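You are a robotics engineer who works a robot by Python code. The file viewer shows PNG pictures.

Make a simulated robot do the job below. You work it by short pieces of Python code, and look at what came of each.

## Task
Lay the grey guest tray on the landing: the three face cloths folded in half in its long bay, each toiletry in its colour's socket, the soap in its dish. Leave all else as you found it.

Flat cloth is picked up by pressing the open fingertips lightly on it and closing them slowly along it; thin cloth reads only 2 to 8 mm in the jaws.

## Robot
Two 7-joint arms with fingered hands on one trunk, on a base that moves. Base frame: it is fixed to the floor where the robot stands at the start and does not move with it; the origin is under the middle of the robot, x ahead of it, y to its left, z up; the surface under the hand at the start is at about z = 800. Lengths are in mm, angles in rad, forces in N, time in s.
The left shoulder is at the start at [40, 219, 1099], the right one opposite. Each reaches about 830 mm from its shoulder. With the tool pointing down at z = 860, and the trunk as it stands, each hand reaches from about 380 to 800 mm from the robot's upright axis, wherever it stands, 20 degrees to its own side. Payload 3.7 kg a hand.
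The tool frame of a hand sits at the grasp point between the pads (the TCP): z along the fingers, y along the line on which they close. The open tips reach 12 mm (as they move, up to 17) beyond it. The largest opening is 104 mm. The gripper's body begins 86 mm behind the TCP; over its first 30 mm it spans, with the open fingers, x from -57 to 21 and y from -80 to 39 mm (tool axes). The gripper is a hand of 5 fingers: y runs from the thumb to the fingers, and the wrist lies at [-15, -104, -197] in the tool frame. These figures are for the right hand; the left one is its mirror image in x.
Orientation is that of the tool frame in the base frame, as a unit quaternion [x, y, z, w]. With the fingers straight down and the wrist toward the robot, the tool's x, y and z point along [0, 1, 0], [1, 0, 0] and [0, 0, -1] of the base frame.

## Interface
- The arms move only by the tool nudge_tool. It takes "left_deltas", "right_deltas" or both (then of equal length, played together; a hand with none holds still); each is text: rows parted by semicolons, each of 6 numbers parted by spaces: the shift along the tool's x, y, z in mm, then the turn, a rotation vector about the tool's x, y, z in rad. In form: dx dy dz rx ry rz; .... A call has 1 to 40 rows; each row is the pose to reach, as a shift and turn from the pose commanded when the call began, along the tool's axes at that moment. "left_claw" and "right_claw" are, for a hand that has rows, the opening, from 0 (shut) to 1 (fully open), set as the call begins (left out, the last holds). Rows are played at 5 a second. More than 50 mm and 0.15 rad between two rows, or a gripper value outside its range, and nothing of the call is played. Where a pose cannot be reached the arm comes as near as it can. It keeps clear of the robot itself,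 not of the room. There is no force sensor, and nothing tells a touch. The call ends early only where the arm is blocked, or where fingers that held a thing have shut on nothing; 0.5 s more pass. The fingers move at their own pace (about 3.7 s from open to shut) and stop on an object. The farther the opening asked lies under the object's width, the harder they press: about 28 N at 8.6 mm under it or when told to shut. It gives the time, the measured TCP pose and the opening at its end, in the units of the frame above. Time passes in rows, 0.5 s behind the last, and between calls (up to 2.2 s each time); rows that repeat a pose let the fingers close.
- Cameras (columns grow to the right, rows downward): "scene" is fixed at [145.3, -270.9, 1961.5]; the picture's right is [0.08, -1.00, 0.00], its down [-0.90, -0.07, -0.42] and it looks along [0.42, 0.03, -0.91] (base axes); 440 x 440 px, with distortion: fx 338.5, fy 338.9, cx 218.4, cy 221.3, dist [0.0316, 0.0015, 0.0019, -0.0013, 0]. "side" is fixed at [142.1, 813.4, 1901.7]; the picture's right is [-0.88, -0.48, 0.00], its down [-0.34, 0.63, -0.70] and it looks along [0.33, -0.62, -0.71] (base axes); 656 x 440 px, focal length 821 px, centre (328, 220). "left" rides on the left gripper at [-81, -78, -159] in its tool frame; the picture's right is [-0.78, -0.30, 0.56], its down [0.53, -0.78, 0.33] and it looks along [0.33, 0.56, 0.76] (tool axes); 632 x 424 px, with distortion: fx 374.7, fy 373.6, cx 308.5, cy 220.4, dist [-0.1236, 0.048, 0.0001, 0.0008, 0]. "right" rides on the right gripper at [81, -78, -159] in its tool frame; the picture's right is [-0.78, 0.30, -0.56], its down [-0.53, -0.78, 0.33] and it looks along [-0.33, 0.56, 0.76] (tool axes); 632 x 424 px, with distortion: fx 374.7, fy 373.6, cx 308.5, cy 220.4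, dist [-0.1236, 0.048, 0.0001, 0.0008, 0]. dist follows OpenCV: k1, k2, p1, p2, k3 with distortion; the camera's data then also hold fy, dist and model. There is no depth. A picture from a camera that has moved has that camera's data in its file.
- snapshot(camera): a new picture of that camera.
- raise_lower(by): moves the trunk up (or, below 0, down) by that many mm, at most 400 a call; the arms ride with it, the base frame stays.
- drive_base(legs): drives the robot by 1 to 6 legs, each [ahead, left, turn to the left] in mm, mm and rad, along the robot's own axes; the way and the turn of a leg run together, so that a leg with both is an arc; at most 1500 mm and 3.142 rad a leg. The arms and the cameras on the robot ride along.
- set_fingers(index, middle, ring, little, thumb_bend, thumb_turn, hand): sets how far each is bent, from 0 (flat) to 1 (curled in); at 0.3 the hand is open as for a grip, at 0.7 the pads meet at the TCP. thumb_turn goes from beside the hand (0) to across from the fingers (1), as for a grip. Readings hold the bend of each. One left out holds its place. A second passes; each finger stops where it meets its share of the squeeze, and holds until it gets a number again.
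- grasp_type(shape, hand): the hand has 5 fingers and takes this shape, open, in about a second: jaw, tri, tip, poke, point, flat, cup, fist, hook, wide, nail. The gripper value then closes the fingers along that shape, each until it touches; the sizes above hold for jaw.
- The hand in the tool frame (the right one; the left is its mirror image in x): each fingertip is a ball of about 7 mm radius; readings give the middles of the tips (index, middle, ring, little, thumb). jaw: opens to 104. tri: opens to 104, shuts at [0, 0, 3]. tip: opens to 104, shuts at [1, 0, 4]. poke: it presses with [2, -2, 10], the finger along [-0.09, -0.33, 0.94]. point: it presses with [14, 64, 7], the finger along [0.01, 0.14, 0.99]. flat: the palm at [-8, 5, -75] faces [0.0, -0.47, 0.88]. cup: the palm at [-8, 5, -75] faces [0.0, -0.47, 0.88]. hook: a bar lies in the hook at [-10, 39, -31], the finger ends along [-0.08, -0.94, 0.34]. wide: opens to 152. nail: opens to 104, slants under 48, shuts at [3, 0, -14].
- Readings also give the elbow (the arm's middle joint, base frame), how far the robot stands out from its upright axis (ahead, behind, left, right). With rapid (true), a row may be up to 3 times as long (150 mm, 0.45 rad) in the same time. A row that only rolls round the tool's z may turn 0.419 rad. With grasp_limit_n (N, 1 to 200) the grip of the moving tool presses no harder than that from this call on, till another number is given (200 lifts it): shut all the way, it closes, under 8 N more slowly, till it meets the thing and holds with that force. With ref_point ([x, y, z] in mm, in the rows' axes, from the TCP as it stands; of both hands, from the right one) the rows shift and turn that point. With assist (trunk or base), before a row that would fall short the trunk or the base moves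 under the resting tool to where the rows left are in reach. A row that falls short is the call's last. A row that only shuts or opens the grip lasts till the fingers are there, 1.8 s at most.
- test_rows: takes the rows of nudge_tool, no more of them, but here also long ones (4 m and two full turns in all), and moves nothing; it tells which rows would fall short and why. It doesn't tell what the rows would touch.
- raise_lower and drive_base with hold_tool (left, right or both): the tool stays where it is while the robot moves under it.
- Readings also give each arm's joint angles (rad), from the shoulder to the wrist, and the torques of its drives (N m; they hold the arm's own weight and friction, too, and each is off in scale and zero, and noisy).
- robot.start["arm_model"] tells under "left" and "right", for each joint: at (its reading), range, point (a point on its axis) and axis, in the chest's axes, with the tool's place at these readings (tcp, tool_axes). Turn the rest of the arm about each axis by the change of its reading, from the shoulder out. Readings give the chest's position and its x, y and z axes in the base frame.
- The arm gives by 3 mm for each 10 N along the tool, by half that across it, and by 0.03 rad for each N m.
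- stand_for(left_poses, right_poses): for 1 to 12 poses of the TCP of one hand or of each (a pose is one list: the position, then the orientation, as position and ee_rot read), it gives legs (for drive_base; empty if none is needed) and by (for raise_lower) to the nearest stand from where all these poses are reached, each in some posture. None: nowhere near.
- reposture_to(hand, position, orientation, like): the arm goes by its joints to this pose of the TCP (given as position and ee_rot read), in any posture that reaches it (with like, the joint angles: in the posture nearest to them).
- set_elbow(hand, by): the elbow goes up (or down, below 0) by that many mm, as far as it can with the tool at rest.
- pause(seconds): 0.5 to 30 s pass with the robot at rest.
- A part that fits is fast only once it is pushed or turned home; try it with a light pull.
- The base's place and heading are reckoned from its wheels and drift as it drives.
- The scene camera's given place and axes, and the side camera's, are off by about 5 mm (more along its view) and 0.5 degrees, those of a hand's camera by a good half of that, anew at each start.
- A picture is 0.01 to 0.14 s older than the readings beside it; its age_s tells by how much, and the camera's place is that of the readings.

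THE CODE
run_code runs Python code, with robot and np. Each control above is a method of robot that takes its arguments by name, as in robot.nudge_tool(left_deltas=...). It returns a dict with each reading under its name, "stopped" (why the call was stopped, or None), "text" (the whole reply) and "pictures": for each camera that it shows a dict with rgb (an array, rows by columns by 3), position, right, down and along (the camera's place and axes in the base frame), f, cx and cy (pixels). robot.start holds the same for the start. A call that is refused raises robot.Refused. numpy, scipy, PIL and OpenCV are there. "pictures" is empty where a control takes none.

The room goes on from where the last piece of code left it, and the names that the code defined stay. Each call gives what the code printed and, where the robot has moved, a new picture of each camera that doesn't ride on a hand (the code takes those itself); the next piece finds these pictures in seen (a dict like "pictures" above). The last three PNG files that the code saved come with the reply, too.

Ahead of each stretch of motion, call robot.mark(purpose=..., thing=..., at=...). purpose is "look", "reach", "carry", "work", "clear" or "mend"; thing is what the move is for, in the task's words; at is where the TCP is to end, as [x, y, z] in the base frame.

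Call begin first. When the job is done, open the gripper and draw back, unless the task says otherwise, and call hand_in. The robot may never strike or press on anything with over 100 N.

Request:
begin()

```text
The code runs in /workdir/runs/start0.
clock: 0.0
left_position: [540.8, 212.0, 959.0]
left_ee_rot: [0.706, 0.708, -0.005, -0.002]
left_finger_gap: 103.7
left_shape: jaw
left_bend: [0.3, 0.3, 0.3, 0.3, 0.3, 0.97]
left_fingertips: [[-5.7, 58.5, 3.4], [11.2, 59.3, 4.3], [28.0, 60.7, -0.1], [42.1, 56.9, -18.9], [-0.8, -59.0, 2.9]]
left_joint angles: [1.141, 0.723, -0.777, 1.845, 0.859, -1.689, 0.768]
left_joint torques: [13.32, 2.64, 6.43, 1.3, -0.55, 0.59, 0.02]
left_elbow: [271.0, 418.1, 1009.0]
right_position: [450.3, -194.0, 1054.1]
right_ee_rot: [0.705, 0.709, 0.002, -0.001]
right_finger_gap: 103.7
right_shape: jaw
right_bend: [0.3, 0.3, 0.3, 0.3, 0.3, 0.97]
right_fingertips: [[6.6, 57.9, 2.6], [-12.3, 59.0, 3.4], [-27.6, 58.9, -0.8], [-42.4, 57.0, -19.3], [0.5, -59.6, 1.6]]
right_joint angles: [1.689, 0.915, -1.148, 2.096, -1.848, 1.71, -2.051]
right_joint torques: [10.82, 1.27, 4.65, -1.58, -0.51, -0.47, -0.23]
right_elbow: [246.0, -459.1, 1132.0]
trunk travel left (down, up): [-336.0, 135.0]
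robot x, y, heading: [0.5, -1.4, 0.003]
stands out: [620.0, 380.0, 500.0, 530.0]
chest position: [2.1, -0.1, 1098.4]
chest axes: [[1.0, 0.0, -0.0019], [0.0, 1.0, 0.0001], [0.0019, -0.0001, 1.0]]
at 0 s; pictures: scene, side
```

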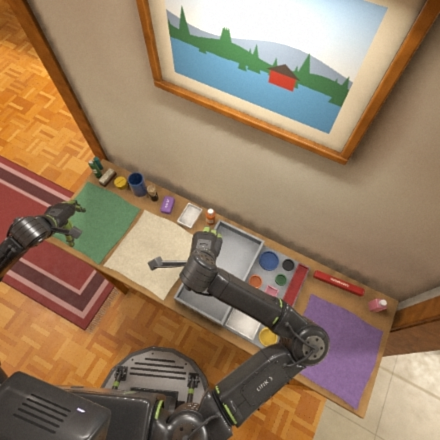

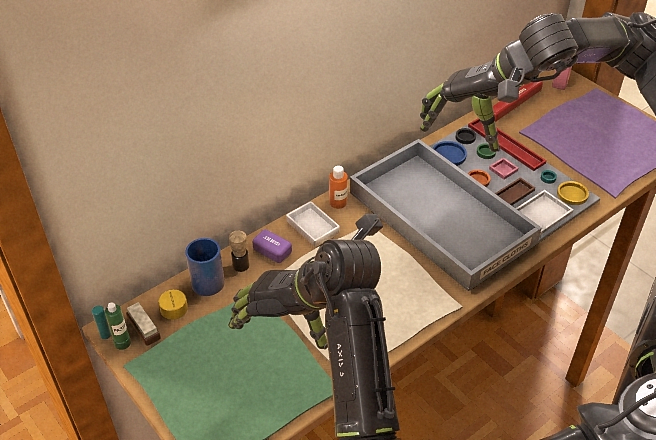

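```python
import numpy as np, cv2
from PIL import Image
print(robot.start.keys())
print(robot.start['arm_model'])
P={}
for c in ['scene','side','left','right']:
    r=robot.snapshot(camera=c)
    P[c]=r['pictures'][c]
    print(c,{k:v for k,v in P[c].items() if k!='rgb'})
def save(p,name,s=2,crop=None):
    im=p['rgb'] if isinstance(p,dict) else p
    if crop: im=im[crop[1]:crop[3],crop[0]:crop[2]]
    im=cv2.resize(im,None,fx=s,fy=s,interpolation=cv2.INTER_CUBIC)
    Image.fromarray(im).save(name)
save(P['scene'],'a.png',3,(40,130,420,440))
save(P['left'],'b.png',2)
save(P['right'],'c.png',2)
```

```text
dict_keys(['stopped', 'text', 'clock', 'left_position', 'left_ee_rot', 'left_finger_gap', 'left_shape', 'left_bend', 'left_fingertips', 'left_joint angles', 'left_joint torques', 'left_elbow', 'right_position', 'right_ee_rot', 'right_finger_gap', 'right_shape', 'right_bend', 'right_fingertips', 'right_joint angles', 'right_joint torques', 'right_elbow', 'trunk travel left (down, up)', 'robot x, y, heading', 'stands out', 'chest position', 'chest axes', 'pictures', 'arm_model'])
{'left': {'at': [1.14145, 0.72204, -0.77685, 1.84499, 0.85905, -1.69, 0.7676], 'range': [[-1.15192, 2.96706], [-0.40143, 2.56563], [-2.56563, 2.56563], [0.03491, 2.51327], [-2.86234, 2.86234], [-2.00713, 2.00713], [-3.00197, 3.00197]], 'point': [[37.9, 150.7, 0.6], [37.9, 219.3, 0.6], [102.9, 282.1, -29.0], [268.9, 418.3, -88.9], [333.3, 364.0, -43.3], [433.9, 227.6, 61.0], [466.7, 227.5, 16.9]], 'axis': [[0.0, -1.0, 0.0001], [0.4145, 0.0001, 0.9101], [-0.683, -0.6608, 0.3112], [0.1383, -0.5353, -0.8333], [-0.5055, 0.6854, -0.5242], [-0.5546, -0.7235, -0.4111], [-0.5961, 0.0008, 0.8029]], 'slides': [False, False, False, False, False, False, False], 'tcp': [537.0, 212.2, -136.9], 'tool_axes': [[-0.004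, 1.0, -0.0039], [1.0, 0.004, -0.0071], [-0.0071, -0.004, -1.0]]}, 'right': {'at': [1.69018, 0.91403, -1.14843, 2.09544, -1.84743, 1.71095, -2.05024], 'range': [[-1.15192, 2.96706], [-0.40143, 2.56563], [-2.56563, 2.56563], [0.03491, 2.51327], [-2.86234, 2.86234], [-2.00713, 2.00713], [-3.00197, 3.00197]], 'point': [[37.9, -150.5, 0.7], [37.9, -219.0, 0.7], [95.6, -294.4, 7.7], [243.5, -459.1, 34.0], [286.3, -384.9, 76.9], [340.9, -210.0, 154.7], [374.3, -209.6, 110.9]], 'axis': [[0.0, -1.0, 0.0001], [0.121, -0.0001, -0.9927], [0.606, -0.792, 0.074], [-0.4327, -0.2502, 0.8661], [0.2742, 0.8787, 0.3908], [-0.708, 0.4594, -0.5364], [0.6061, 0.0055, -0.7953]], 'slides': [False, False, False, False, False, False, False], 'tcp': [446.4, -193.8, -41.9], 'tool_axes': [[-0.005, 1.0, 0.0032], [1.0, 0.005, 0.0055], [0.0054, 0.0032, -1.0]]}}
scene {'position': array([ 145.3, -270.9, 1961.5]), 'right': array([ 0.0775, -0.997 ,  0.    ]), 'down': array([-0.9049, -0.0703, -0.4197]), 'along': array([ 0.4184,  0.0325, -0.9077]), 'f': 338.5, 'cx': 218.4, 'cy': 221.3, 'fy': 338.9, 'dist': array([ 0.0316,  0.0015,  0.0019, -0.0013,  0.    ]), 'model': 'radial', 'age_s': 0.059}
side {'position': array([ 142.1,  813.4, 1901.7]), 'right': array([-0.8796, -0.4757,  0.    ]), 'down': array([-0.3386,  0.6262, -0.7023]), 'along': array([ 0.3341, -0.6177, -0.7119]), 'f': 821.1, 'cx': 328.0, 'cy': 220.0, 'age_s': 0.102}
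left {'position': array([ 463.8,  131. , 1119.3]), 'right': array([-0.2995, -0.7805, -0.5489]), 'down': array([-0.7831,  0.5298, -0.326 ]), 'along': array([ 0.5452,  0.3322, -0.7697]), 'f': 374.7, 'cx': 308.5, 'cy': 220.4, 'fy': 373.6, 'dist': array([-1.236e-01,  4.800e-02,  1.000e-04,  8.000e-04,  0.000e+00]), 'model': 'radial', 'age_s': 0.037}
right {'position': array([ 371.8, -114.4, 1213.9]), 'right': array([ 0.2998, -0.7755,  0.5556]), 'down': array([-0.7739, -0.5382, -0.3336]), 'along': array([ 0.5578, -0.33  , -0.7616]), 'f': 374.7, 'cx': 308.5, 'cy': 220.4, 'fy': 373.6, 'dist': array([-1.236e-01,  4.800e-02,  1.000e-04,  8.000e-04,  0.000e+00]), 'model': 'radial', 'age_s': 0.053}
at 0 s; pictures: a.png, b.png, c.png
```

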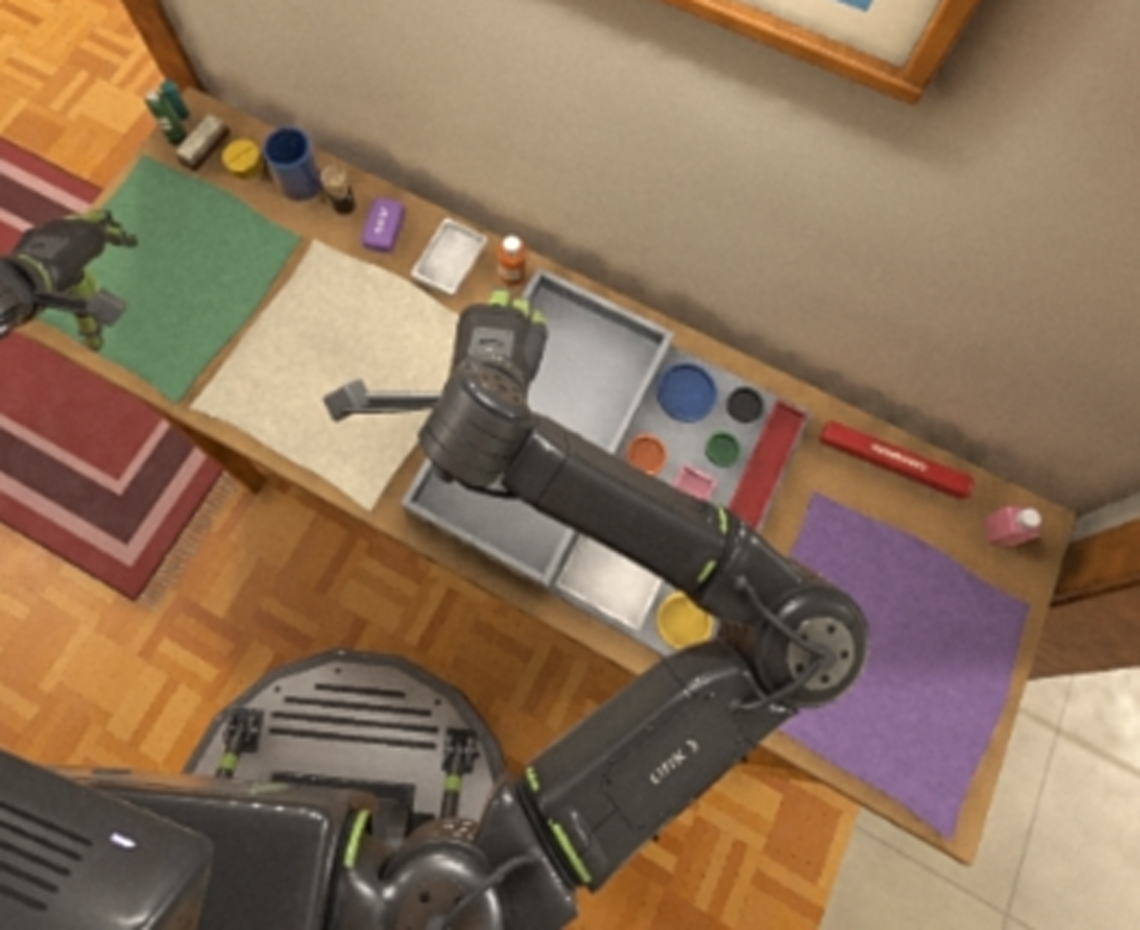

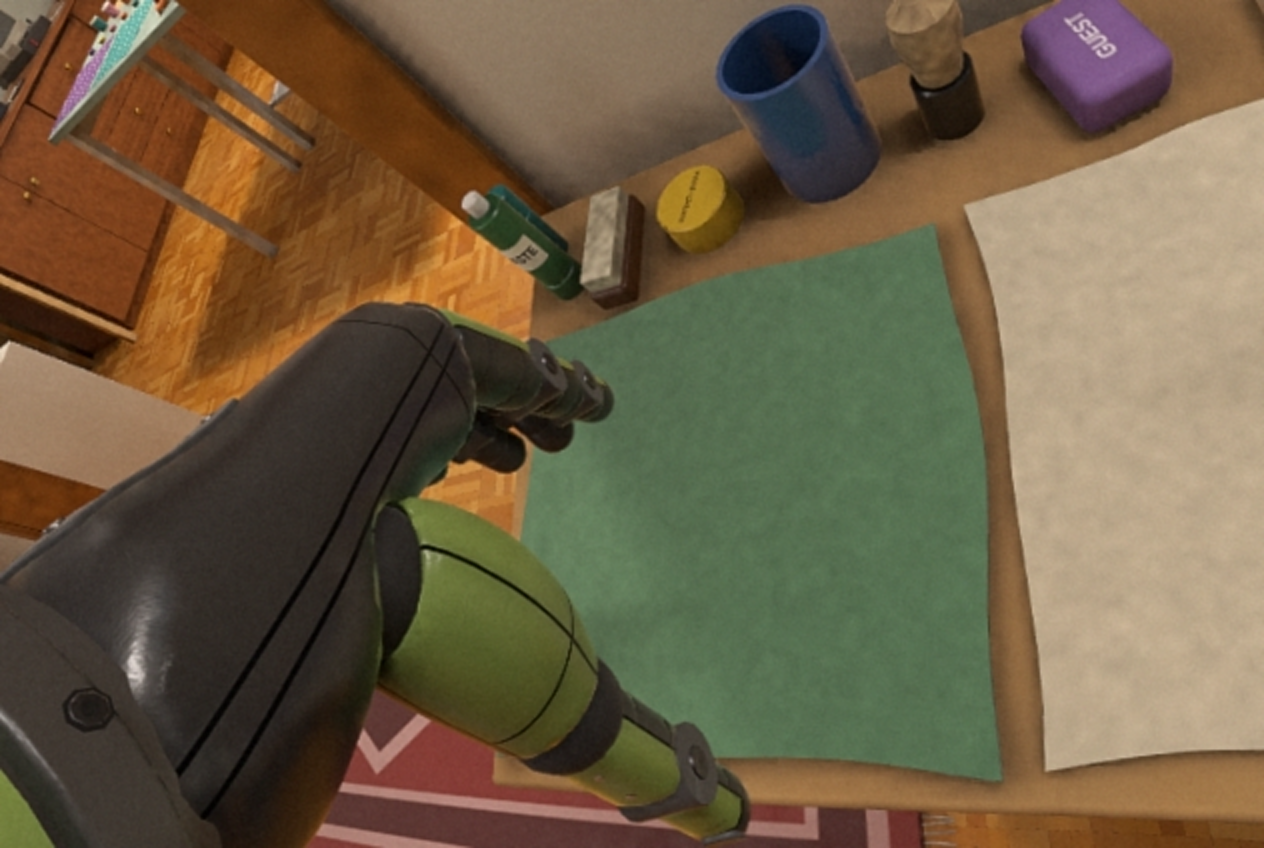

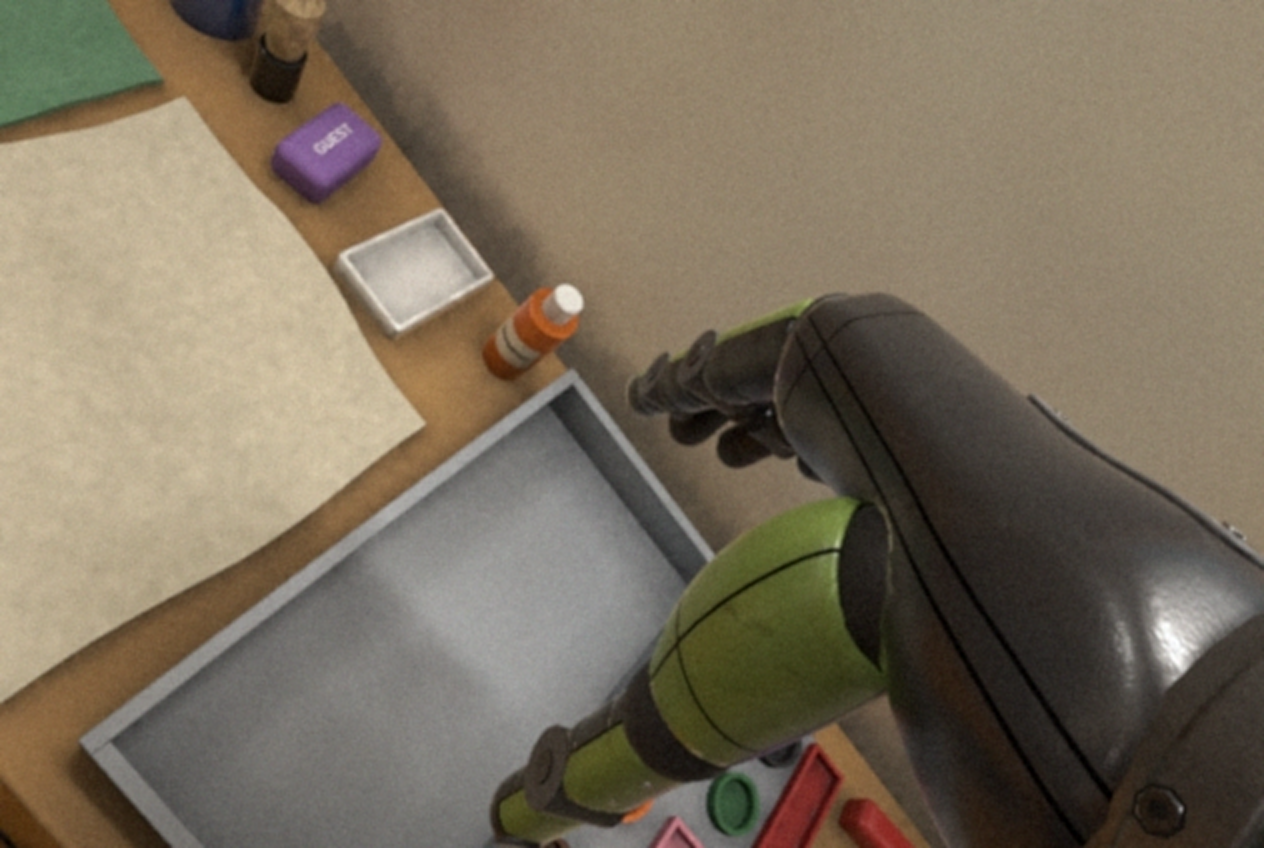

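```python
save(P['side'],'a.png',5,(400,50,656,290))
save(P['side'],'b.png',5,(70,150,370,380))
save(P['side'],'c.png',2)
```

```text
at 0 s; pictures: a.png, b.png, c.png
```

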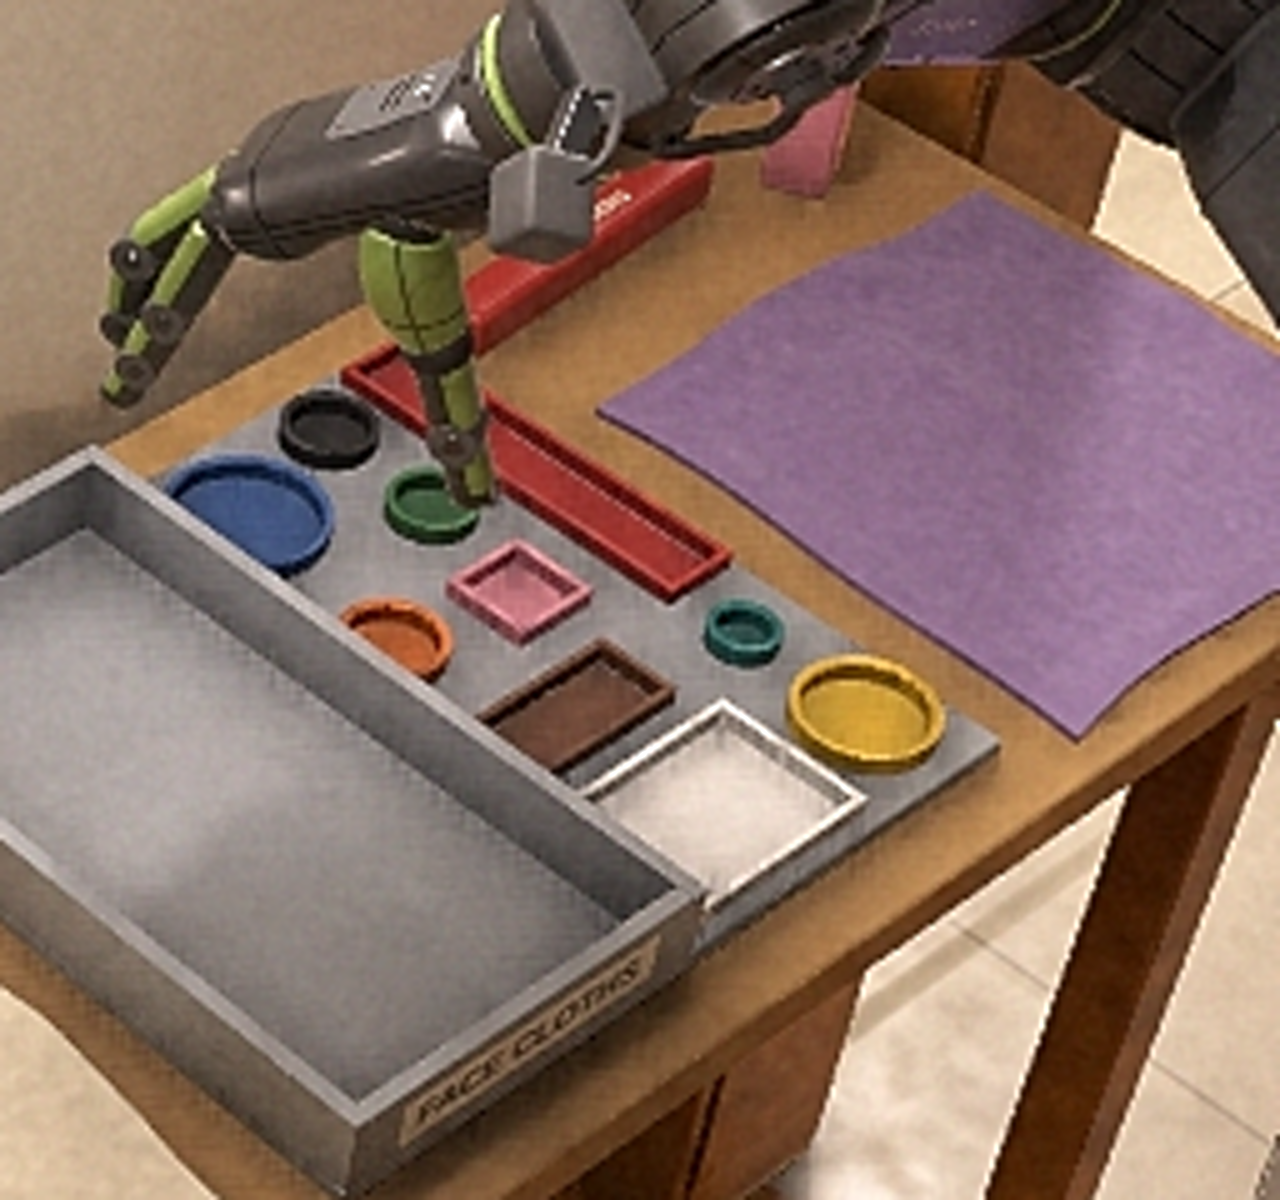

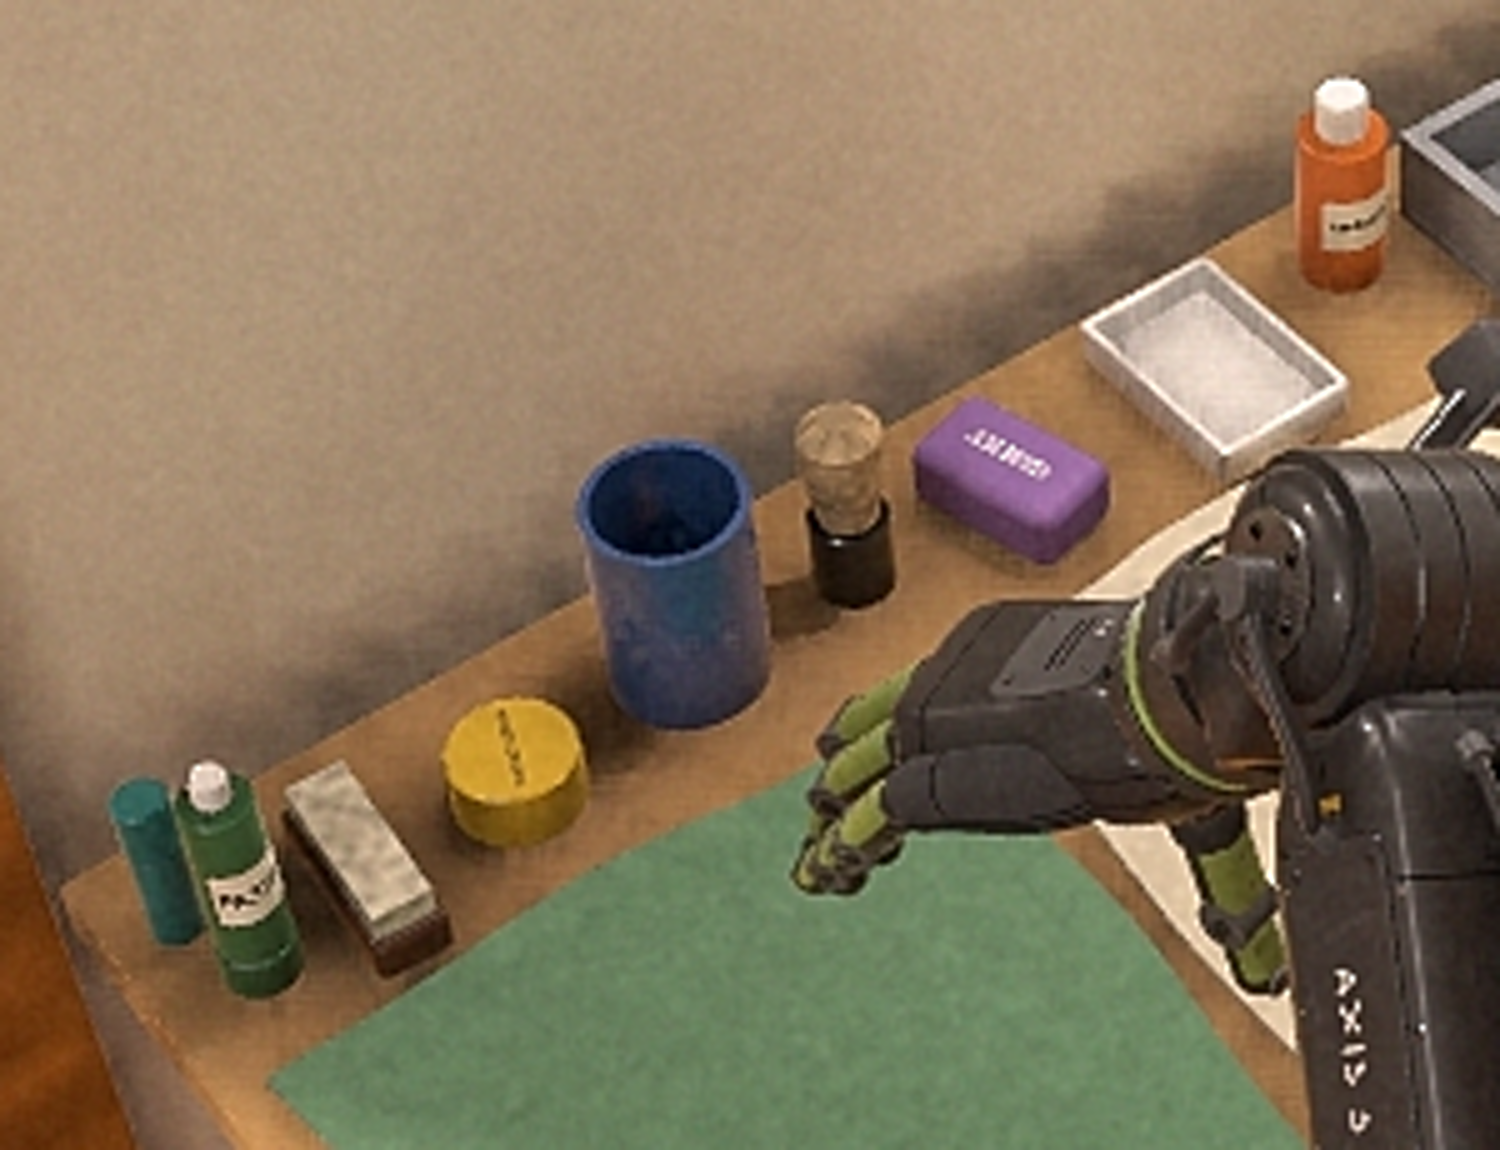

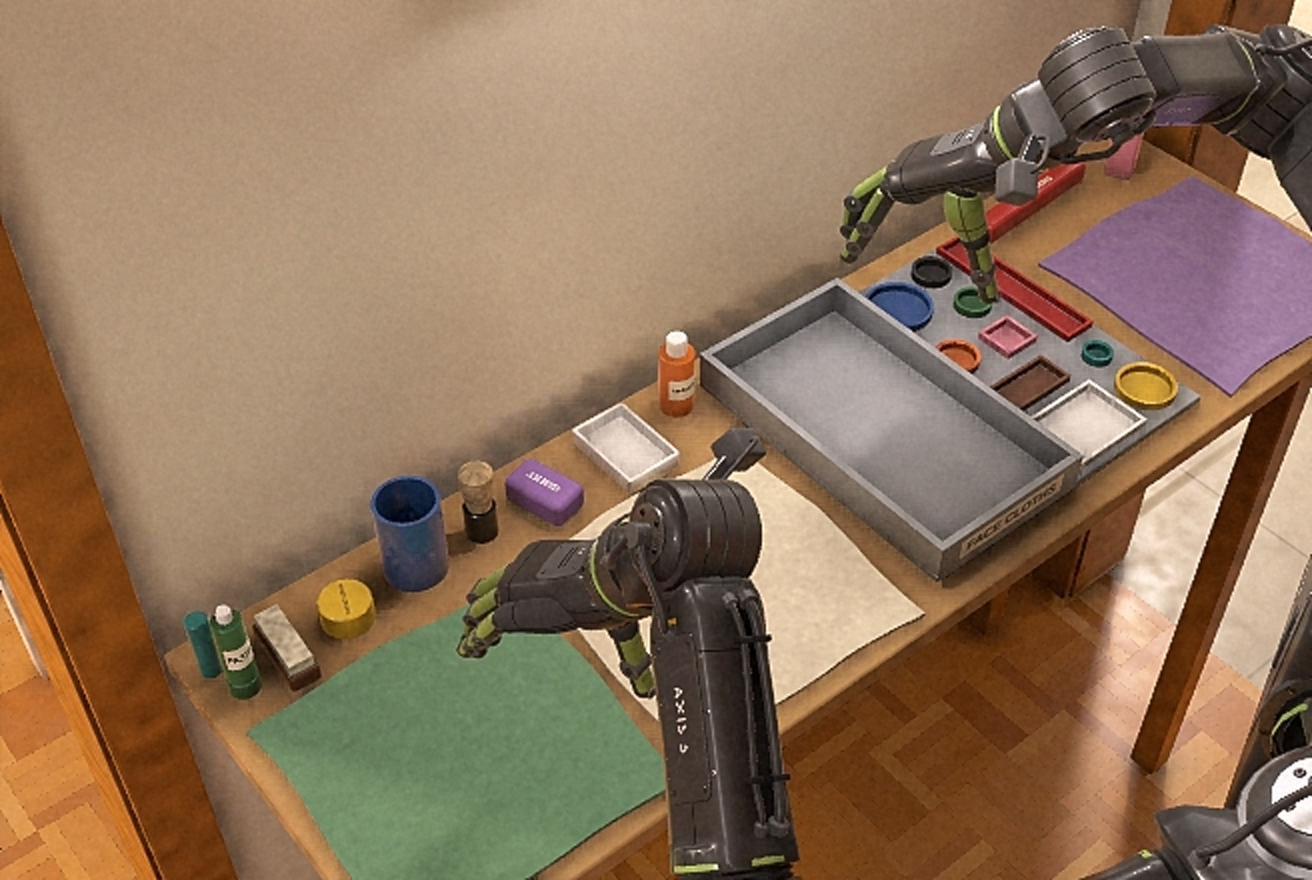

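```python
from scipy.spatial.transform import Rotation as Rot, Slerp
from scipy.optimize import least_squares
np.set_printoptions(precision=1,suppress=True,linewidth=160)
def camR(p):
    M=np.array([p['right'],p['down'],p['along']],float)
    u,s,vt=np.linalg.svd(M); return u@vt
def KD(p):
    K=np.array([[p['f'],0,p['cx']],[0,p.get('fy',p['f']),p['cy']],[0,0,1.]])
    return K,np.array(p.get('dist',np.zeros(5)),float)
def proj(p,X):
    X=np.asarray(X,float); sh=X.shape
    Xc=(X.reshape(-1,3)-p['position'])@camR(p).T
    K,D=KD(p)
    z=np.where(Xc[:,2]>1,Xc[:,2],np.nan)
    x=Xc[:,0]/z;y=Xc[:,1]/z;r2=x*x+y*y
    k=1+D[0]*r2+D[1]*r2*r2+D[4]*r2**3
    xd=x*k+2*D[2]*x*y+D[3]*(r2+2*x*x); yd=y*k+D[2]*(r2+2*y*y)+2*D[3]*x*y
    return np.stack([K[0,0]*xd+K[0,2],K[1,1]*yd+K[1,2]],-1).reshape(sh[:-1]+(2,))
def ray(p,uv):
    K,D=KD(p)
    n=cv2.undistortPointsIter(np.array(uv,float).reshape(-1,1,2),K,D,None,None,(3,50,1e-9)).reshape(2)
    d=camR(p).T@np.array([n[0],n[1],1]); return d/np.linalg.norm(d)
def bp(p,uv,z):
    d=ray(p,uv); return p['position']+d*(z-p['position'][2])/d[2]
def tri(obs):
    A=np.zeros((3,3));b=np.zeros(3)
    for p,uv in obs:
        d=ray(p,uv);M=np.eye(3)-np.outer(d,d);A+=M;b+=M@p['position']
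    X=np.linalg.solve(A,b)
    return X,[np.round(proj(p,X)-uv,1) for p,uv in obs]
def un(uv,s,crop=(0,0)): # enlarged px -> original px
    return (np.array(uv,float)+.5)/s-.5+np.array(crop[:2])
# triangulate features
sc=lambda u,v:(P['scene'],un((u,v),3,(40,130)))
sd=lambda u,v:(P['side'],un((u,v),2))
lf=lambda u,v:(P['left'],un((u,v),2))
rt=lambda u,v:(P['right'],un((u,v),2))
print('green far right',tri([sc(299,238),lf(934,225),rt(163,81)]))
print('cream far left',tri([sc(314,240),lf(965,206),rt(186,97)]))
print('green far left',tri([sc(144,155),sd(249,733)]))
print('cream near right',tri([sc(371,510),sd(925,615)]))
print('cream near left',tri([sc(190,406),lf(1046,771)]))
print('green near right',tri([sc(177,402),lf(1001,780)]))
print('purple far left',tri([sc(814,492),sd(1038,265)]))
print('purple far right',tri([sc(1028,606),sd(1192,177)]))
print('bay far left top',tri([sc(540,270),sd(701,354),rt(574,369)]))
print('bay far right top',tri([sc(673,334),sd(838,278)]))
print('bay near left top',tri([sc(403,503),sd(942,550),rt(81,742)]))
print('bay near right top',tri([sc(548,583),sd(1080,457)]))
print('table far left',tri([sd(165,656),lf(540,217)]))
```

```text
green far right (array([698. ,  75.3, 805.4]), [array([-0.4,  2. ]), array([-7.1, -6.1]), array([1.9, 2.6])])
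cream far left (array([697.4,  58.2, 805. ]), [array([-0.9,  1.8]), array([-6.7, -6.7]), array([2.6, 3.8])])
green far left (array([803. , 299.7, 799.2]), [array([-0.1,  2.8]), array([-5.3, -4.3])])
cream near right (array([365.3, -66.1, 803.3]), [array([-0.3,  2.3]), array([-4. , -2.2])])
cream near left (array([465.6, 152.9, 839.8]), [array([-0.8,  0.5]), array([ 1.3, -4.7])])
green near right (array([467.8, 165.9, 846.3]), [array([-0.7,  0.4]), array([ 1.4, -3.9])])
purple far left (array([ 432.4, -568.2,  795.6]), [array([-0. ,  0.6]), array([-0.9, -0.5])])
purple far right (array([ 328.8, -792.7,  799.7]), [array([-0., -0.]), array([0.1, 0. ])])
bay far left top (array([ 665.1, -231. ,  842.9]), [array([-1.1,  0.6]), array([-3.1, -2.4]), array([0.3, 4.9])])
bay far right top (array([ 593.4, -398.1,  840.4]), [array([-0.1,  1.2]), array([-1.7, -1.2])])
bay near left top (array([ 369.5, -106. ,  843.4]), [array([-0.5,  1.8]), array([-3.3, -1.6]), array([1., 1.])])
bay near right top (array([ 299.7, -271.3,  840. ]), [array([-0.1,  1.4]), array([-2.2, -1. ])])
table far left (array([908.5, 268.4, 785.7]), [array([0.2, 0.6]), array([-0.1, -0.7])])
at 0 s; pictures: none, as the robot has not moved
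```

```python
save(P['scene'],'a.png',7,(50,145,230,305))
save(P['scene'],'b.png',6,(165,205,405,425))
save(P['side'],'c.png',5,(320,120,610,330))
```

```text
at 0 s; pictures: a.png, b.png, c.png
```

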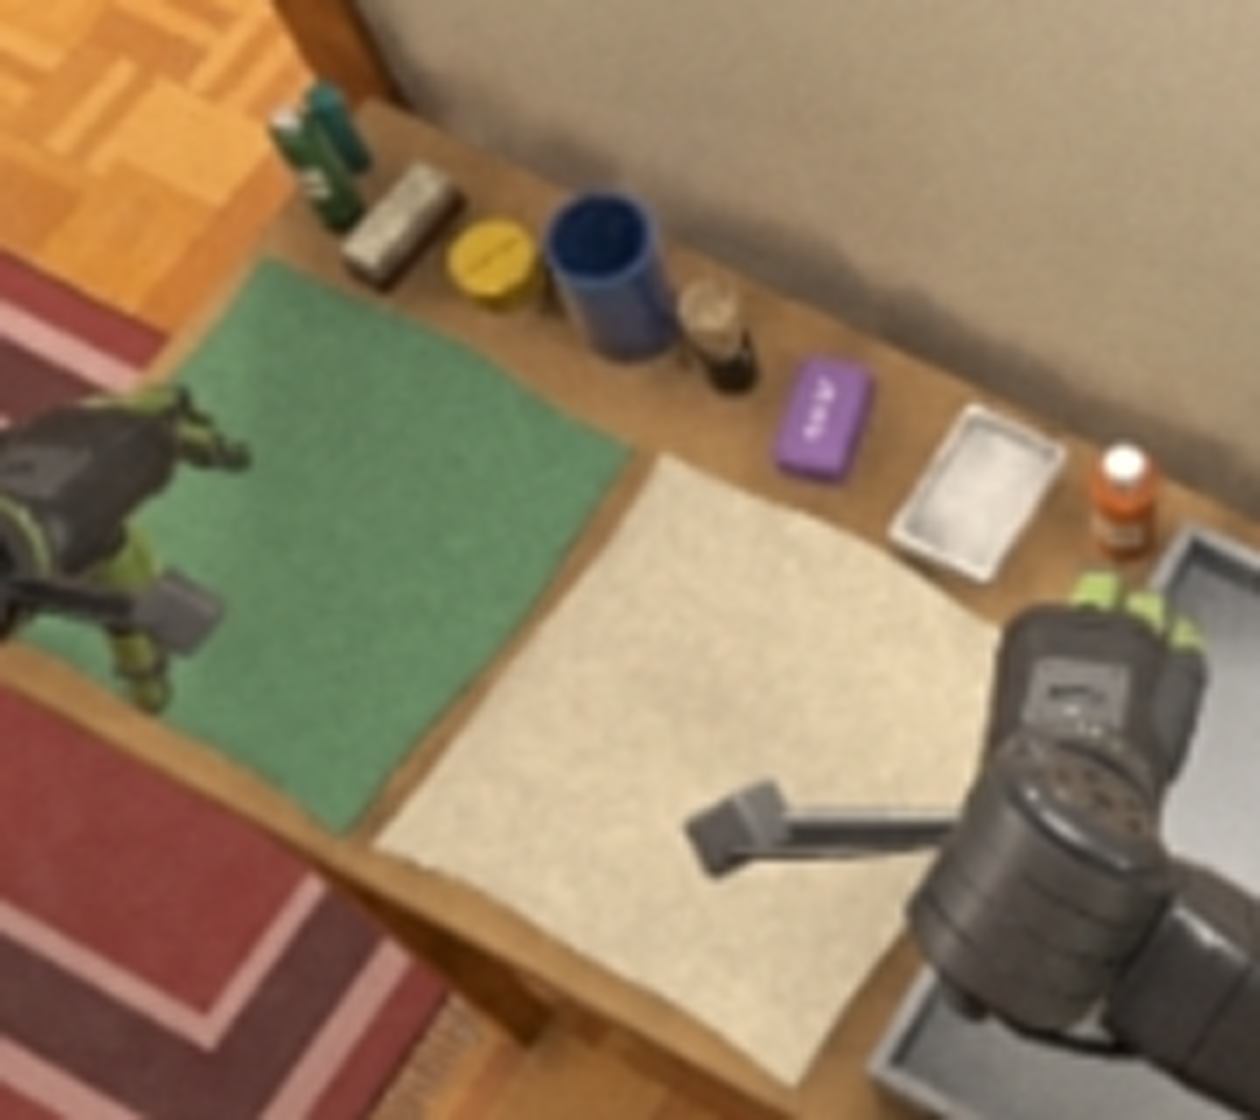

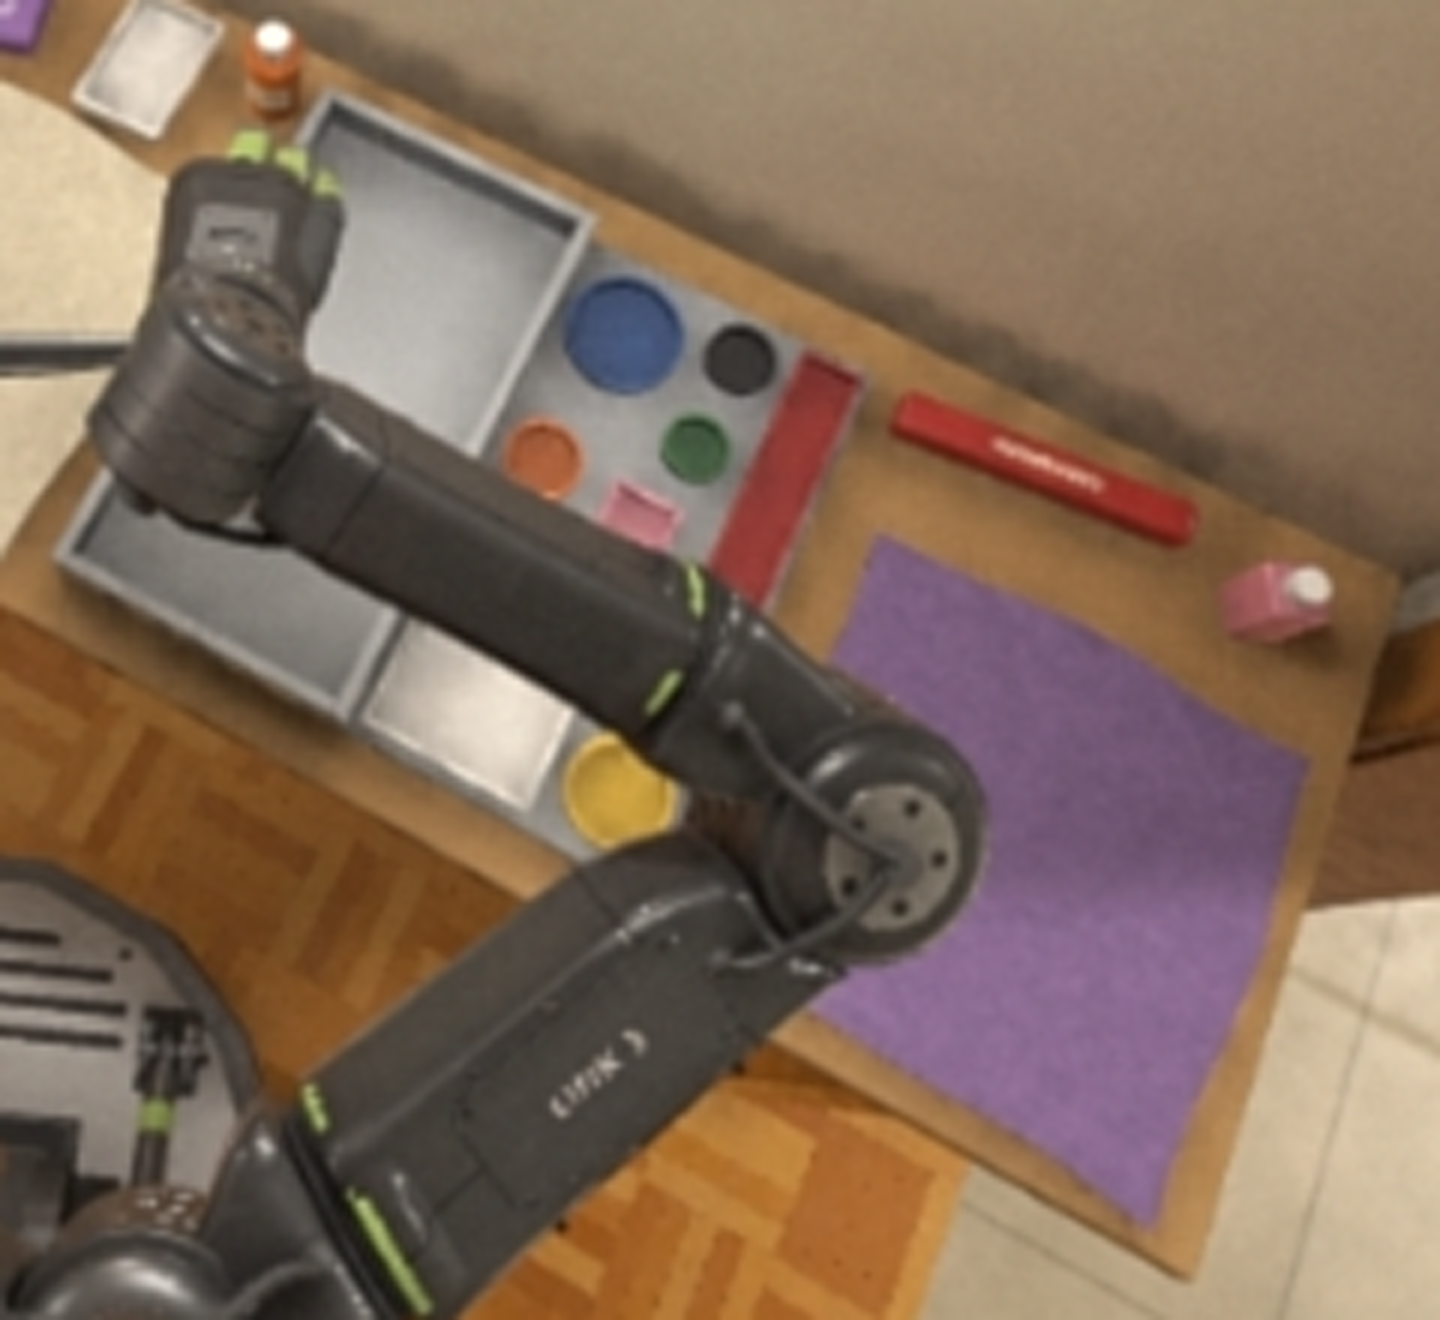

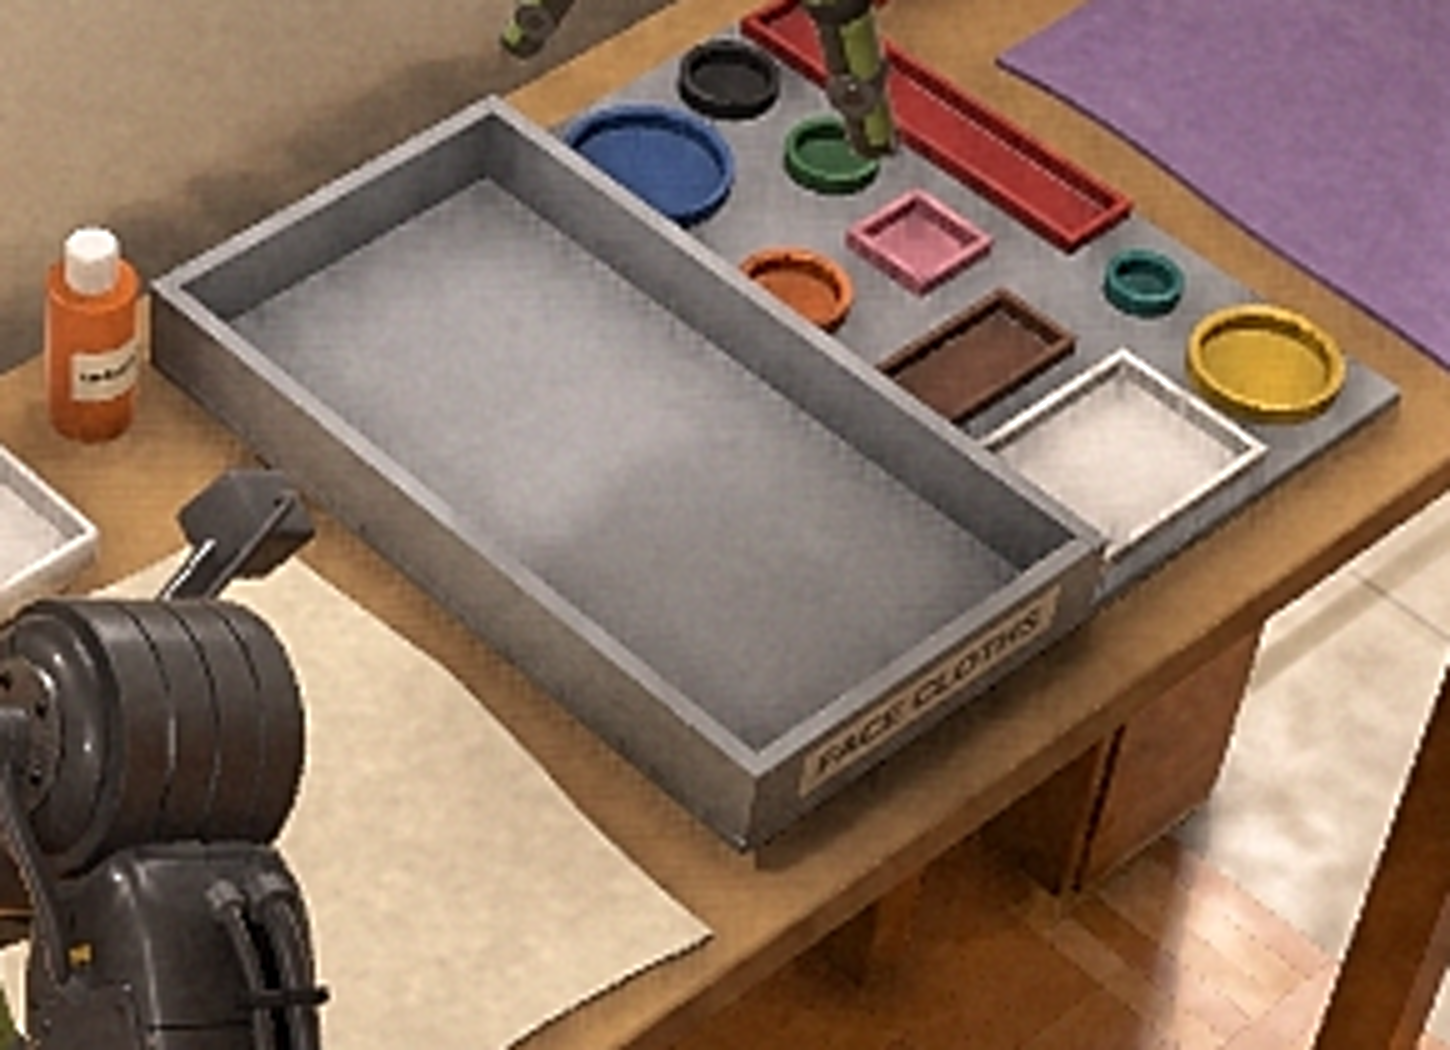

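```python
sA=lambda u,v:('scene',un((u,v),7,(50,145)))
sB=lambda u,v:('scene',un((u,v),6,(165,205)))
dC=lambda u,v:('side',un((u,v),5,(320,120)))
dA=lambda u,v:('side',un((u,v),5,(400,50)))
dB=lambda u,v:('side',un((u,v),5,(70,150)))
L=lambda u,v:('left',un((u,v),2))
R=lambda u,v:('right',un((u,v),2))
F={
'gFR':('cl',[sA(636,449),L(934,225),R(163,81)]),
'cFL':('cl',[sA(661,451),L(965,206),R(186,97)]),
'gFL':('cl',[sA(261,255),dB(268,1082)]),
'cNR':('cl',[sA(796,1090),dC(713,934)]),
'cNL':('cl',[sA(371,846),L(1046,771)]),
'gNR':('cl',[sA(341,838),L(1001,780)]),
'pFL':('cl',[sB(876,532),dA(596,409)]),
'pFR':('cl',[sB(1311,763),dA(981,189)]),
'bFL':('bay',[sB(329,87),dC(150,286),R(574,369)]),
'bFR':('bay',[sB(599,216),dC(493,93)]),
'bNL':('bay',[sB(52,555),dC(755,776),R(81,742)]),
'bNR':('bay',[sB(346,718),dC(1108,541)]),
'dFL':('dish',[sA(972,403),dB(1080,326),R(443,209)]),
'dFR':('dish',[sA(1067,447),dB(1206,257),R(494,276)]),
'dNL':('dish',[sA(889,536),dB(1225,459),R(337,257)]),
'dNR':('dish',[sA(988,582),dB(1349,384),R(396,334)]),
'orangecap':(None,[sA(1124,462),dB(1342,96),R(568,299)]),
'cuptop':(None,[sA(601,240),dB(664,502),L(773,53)]),
'tintop':(None,[sA(492,258),dB(513,750),L(692,200)]),
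'pastecap':(None,[sA(286,119),dB(207,777),L(472,202)]),
'soaptop':(None,[sA(822,412),dB(1010,457),L(1095,37),R(331,139)]),
'sgreen':('sock',[sB(695,449),dC(832,150),R(733,803)]),
'sblack':('sock',[sB(740,359),dC(729,74)]),
'sblue':('sock',[sB(623,335),dC(648,161)]),
'syellow':('sock',[sB(619,790),dC(1266,357)]),
'sorange':('sock',[sB(543,459),dC(796,289)]),
'swNR':('sock',[sB(531,812),dC(1268,449)]),
'srFL':('sock',[sB(806,349),dA(341,373),R(814,743)]),
}
def adj(p,d):
    q=dict(p); Rm=Rot.from_rotvec(d[3:]).as_matrix()
    q['position']=p['position']+d[:3]
    M=camR(p)
    q['right'],q['down'],q['along']=[Rm@M[i] for i in range(3)]
    return q
cams=['scene','side','left','right']; names=list(F); groups=['cl','bay','dish','sock']
X0=np.array([tri([(P[c],uv) for c,uv in F[n][1]])[0] for n in names])
sig={'scene':(5,.5),'side':(5,.5),'left':(3.5,.35),'right':(3.5,.35)}
def res(x):
    r=[];Q={}
    for i,c in enumerate(cams):
        d=x[6*i:6*i+6].copy(); d[3:]*=np.pi/180; Q[c]=adj(P[c],d)
        r+=list(x[6*i:6*i+3]/sig[c][0])+list(x[6*i+3:6*i+6]/sig[c][1])
    zg=dict(zip(groups,x[24:28])); X=x[28:].reshape(-1,3)
    for n,Xi in zip(names,X):
        for c,uv in F[n][1]: r+=list((proj(Q[c],Xi)-uv)/0.5)
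        if F[n][0]: r.append((Xi[2]-zg[F[n][0]])/0.7)
    return np.array(r)
s=least_squares(res,np.r_[np.zeros(24),803,840,820,812,X0.ravel()],loss='soft_l1')
np.set_printoptions(precision=2)
print(s.x[:24].reshape(4,6),s.x[24:28],np.std(s.fun))
Q={};DC={}
for i,c in enumerate(cams):
    d=s.x[6*i:6*i+6].copy(); d[3:]*=np.pi/180; Q[c]=adj(P[c],d);DC[c]=d
XF=dict(zip(names,s.x[28:].reshape(-1,3)))
for n in names: print(n,XF[n].round(1),[np.round(proj(Q[c],XF[n])-uv,1) for c,uv in F[n][1]])
print(np.sqrt(np.diag(np.linalg.inv(s.jac.T@s.jac)))[24:34])
```

```text
[[-0.23  0.49 -4.37 -0.39  0.24  0.93]
 [-1.46  2.12  0.83 -0.05 -0.12  0.1 ]
 [-0.75  0.87  7.15  0.29 -0.17 -0.1 ]
 [ 1.7  -2.52 -2.32 -0.17  0.8  -0.43]] [798.56 839.58 810.82 813.12] 0.4947477854301973
gFR [697.4  73.2 798.3] [array([-0.1, -0.2]), array([0.4, 0.1]), array([ 0. , -0.6])]
cFL [696.4  56.9 798.7] [array([0.5, 0. ]), array([-0.1,  0.1]), array([0. , 0.1])]
gFL [795.7 303.4 798.6] [array([0.1, 0.2]), array([-0.1,  0. ])]
cNR [362.  -70.4 798.6] [array([0.1, 0.1]), array([-0.,  0.])]
cNL [463.7 161.7 798.6] [array([ 0.1, -0.1]), array([-0.,  0.])]
gNR [466.8 177.8 798.5] [array([ 0.1, -0.2]), array([0., 0.])]
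pFL [ 434.1 -568.1  798.6] [array([ 0. , -0.1]), array([0. , 0.1])]
pFR [ 333.4 -799.6  798.6] [array([ 0. , -0.5]), array([0.2, 0.1])]
bFL [ 664.4 -232.5  839.6] [array([-0. , -0.4]), array([-0.1, -0.7]), array([-0.4,  0.2])]
bFR [ 594.8 -399.2  839.6] [array([0.1, 0. ]), array([-0. ,  0.1])]
bNL [ 366.6 -108.5  839.7] [array([0.1, 0.4]), array([0.2, 0.1]), array([ 0. , -0.2])]
bNR [ 296.8 -274.8  839.4] [array([-0.3,  0.2]), array([-0.1, -0.3])]
dFL [ 735.3 -108.3  810.8] [array([0.2, 0.1]), array([-0.2, -0.4]), array([-0.2,  0.1])]
dFR [ 712.8 -161.8  811.1] [array([-0.1,  0.3]), array([-1. , -0.1]), array([-0.1,  0.4])]
dNL [652.9 -73.9 810.7] [array([ 0. , -0.1]), array([ 0.2, -0. ]), array([-0. , -0.1])]
dNR [ 630.6 -128.8  810.7] [array([-0.2,  0.1]), array([0.3, 0.2]), array([ 0.2, -0.2])]
orangecap [ 671.7 -197.8  882.7] [array([-0.2,  0.3]), array([-0.2, -0.1]), array([0. , 0.1])]
cuptop [778.   90.3 879.4] [array([-0.1, -0.1]), array([0. , 0.1]), array([ 0. , -0.1])]
tintop [794.6 167.1 820.1] [array([0. , 0.1]), array([0. , 0.2]), array([-0. , -0.2])]
pastecap [828.4 265.4 893. ] [array([ 0.1, -0.3]), array([0.1, 0.2]), array([-0. , -0.1])]
soaptop [716.  -28.1 823.4] [array([-0.4, -0. ]), array([ 0.1, -0.3]), array([-0.2,  0. ]), array([0. , 0.3])]
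sgreen [ 469.3 -461.3  813.1] [array([-0.2, -0.4]), array([0. , 0.4]), array([0.2, 0.1])]
sblack [ 524.6 -487.5  813.1] [array([ 0.1, -0.1]), array([0.1, 0.1])]
sblue [ 532.7 -419.5  813.2] [array([ 0.2, -0.2]), array([0. , 0.2])]
syellow [ 278.1 -425.2  813.3] [array([0.3, 0.1]), array([-0.2,  0.2])]
sorange [ 452.3 -375.9  813.2] [array([0.1, 0.4]), array([-0.2,  0. ])]
swNR [ 262.7 -377.4  813. ] [array([-0.2,  0.1]), array([ 0. , -0.2])]
srFL [ 533.2 -523.3  812.9] [array([-0.7,  0.1]), array([ 0.1, -0.3]), array([ 0.1, -0.1])]
[5.5  5.21 5.46 5.43 3.83 3.34 5.52 3.81 3.34 5.51]
at 0 s; pictures: none, as the robot has not moved
```

```python
def Rof(r,h): return Rot.from_quat(r[h+'_ee_rot']).as_matrix()
def tips(r,h): return np.array(r[h+'_position'])+np.array(r[h+'_fingertips'])@Rof(r,h).T
def draw(p,name,s,crop=None,circ=[],lines=[],ret=False):
    im=p['rgb']; c0=np.array(crop[:2] if crop else (0,0))
    if crop: im=im[crop[1]:crop[3],crop[0]:crop[2]]
    im=np.ascontiguousarray(cv2.resize(im,None,fx=s,fy=s,interpolation=cv2.INTER_CUBIC))
    f=lambda X:((proj(p,X)-c0+.5)*s-.5)
    for X,rad in circ:
        u=f(X); 
        if np.isnan(u).any(): continue
        d=(np.array(X)-p['position'])@np.array(p['along'])
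        cv2.circle(im,tuple((u*16).astype(int)),int(16*rad*p['f']/d*s),(255,0,255),1,cv2.LINE_AA,4)
    for l in lines:
        u=f(np.array(l))
        if np.isnan(u).any() or np.abs(u).max()>1e5: continue
        cv2.polylines(im,[(u*16).astype(np.int32)],False,(0,255,255),1,cv2.LINE_AA,4)
    if ret: return im
    Image.fromarray(im).save(name)
S=robot.start
tp=[(t,7) for h in ['left','right'] for t in tips(S,h)]
a=draw(Q['side'],'',5,(210,270,350,370),tp,ret=True);b=draw(Q['side'],'',5,(400,70,540,170),tp,ret=True)
c=draw(Q['scene'],'',10,(40,190,110,250),tp,ret=True)
d=np.zeros((600,700,3),np.uint8)
Image.fromarray(np.vstack([np.hstack([a,b]),np.hstack([c,d])])).save('a.png')
a=draw(P['left'],'',2,(180,130,420,424),[(t,7) for t in tips(S,'left')],ret=True);b=draw(P['right'],'',2,(200,130,440,424),[(t,7) for t in tips(S,'right')],ret=True)
Image.fromarray(np.hstack([a,b])).save('b.png')
d1=XF['bFL']-XF['bNL']+XF['bFR']-XF['bNR']; TH=np.arctan2(d1[1],d1[0]); print(np.degrees(TH))
RT=Rot.from_euler('z',TH).as_matrix()
W=lambda u,v,z:RT@np.array([u,v,z],float)
T=lambda X:np.asarray(X,float)@RT
for n in names: print(n,T(XF[n]).round(1))
def ortho(p,z,u0,u1,v0,v1,s=1,grid=50):
    us=u1-(np.arange(int((u1-u0)*s))+.5)/s; vs=v1-(np.arange(int((v1-v0)*s))+.5)/s
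    U,V=np.meshgrid(us,vs,indexing='ij'); X=np.stack([U,V,np.full_like(U,z)],-1)@RT.T
    uv=np.nan_to_num(proj(p,X),nan=-10).astype(np.float32)
    im=cv2.remap(p['rgb'],uv[...,0],uv[...,1],cv2.INTER_CUBIC)
    if grid:
        for u in range(int(np.ceil(u0/grid))*grid,int(u1)+1,grid):
            y=int(round((u1-u)*s-.5)); cv2.putText(im,str(u),(0,y-2),0,.4,(255,255,0),1)
            for v in range(int(np.ceil(v0/grid))*grid,int(v1)+1,grid):
                x=int(round((v1-v)*s-.5)); cv2.drawMarker(im,(x,y),(0,255,255),cv2.MARKER_CROSS,5,1)
        for v in range(int(np.ceil(v0/grid))*grid,int(v1)+1,grid):
            cv2.putText(im,str(v),(int((v1-v)*s)-12,10),0,.4,(255,255,0),1)
    return im
Image.fromarray(np.vstack([ortho(Q['scene'],798,250,800,-720,680,1.1),ortho(Q['side'],798,250,800,-720,680,1.1)])).save('c.png')
```

```text
-22.634124270697477
gFR [615.6 335.9 798.3]
cFL [620.8 320.5 798.7]
gFL [617.6 586.3 798.6]
cNR [361.2  74.4 798.6]
cNL [365.8 327.7 798.6]
gNR [362.4 343.8 798.5]
pFL [ 619.3 -357.3  798.6]
pFR [ 615.4 -609.7  798.6]
bFL [702.7  41.1 839.6]
bFR [ 702.6 -139.6  839.6]
bNL [380.1  41.  839.7]
bNR [ 379.7 -139.4  839.4]
dFL [720.3 183.  810.8]
dFR [720.2 124.9 811.1]
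dNL [631.  183.1 810.7]
dNR [631.6 123.8 810.7]
orangecap [696.1  75.9 882.7]
cuptop [683.3 382.8 879.4]
tintop [669.1 460.  820.1]
pastecap [662.4 563.8 893. ]
soaptop [671.7 249.7 823.4]
sgreen [ 610.7 -245.2  813.1]
sblack [ 671.8 -248.1  813.1]
sblue [ 653.1 -182.2  813.2]
syellow [ 420.3 -285.4  813.3]
sorange [ 562.1 -172.9  813.2]
swNR [ 387.7 -247.2  813. ]
srFL [ 693.5 -277.8  812.9]
at 0 s; pictures: a.png, b.png, c.png
```

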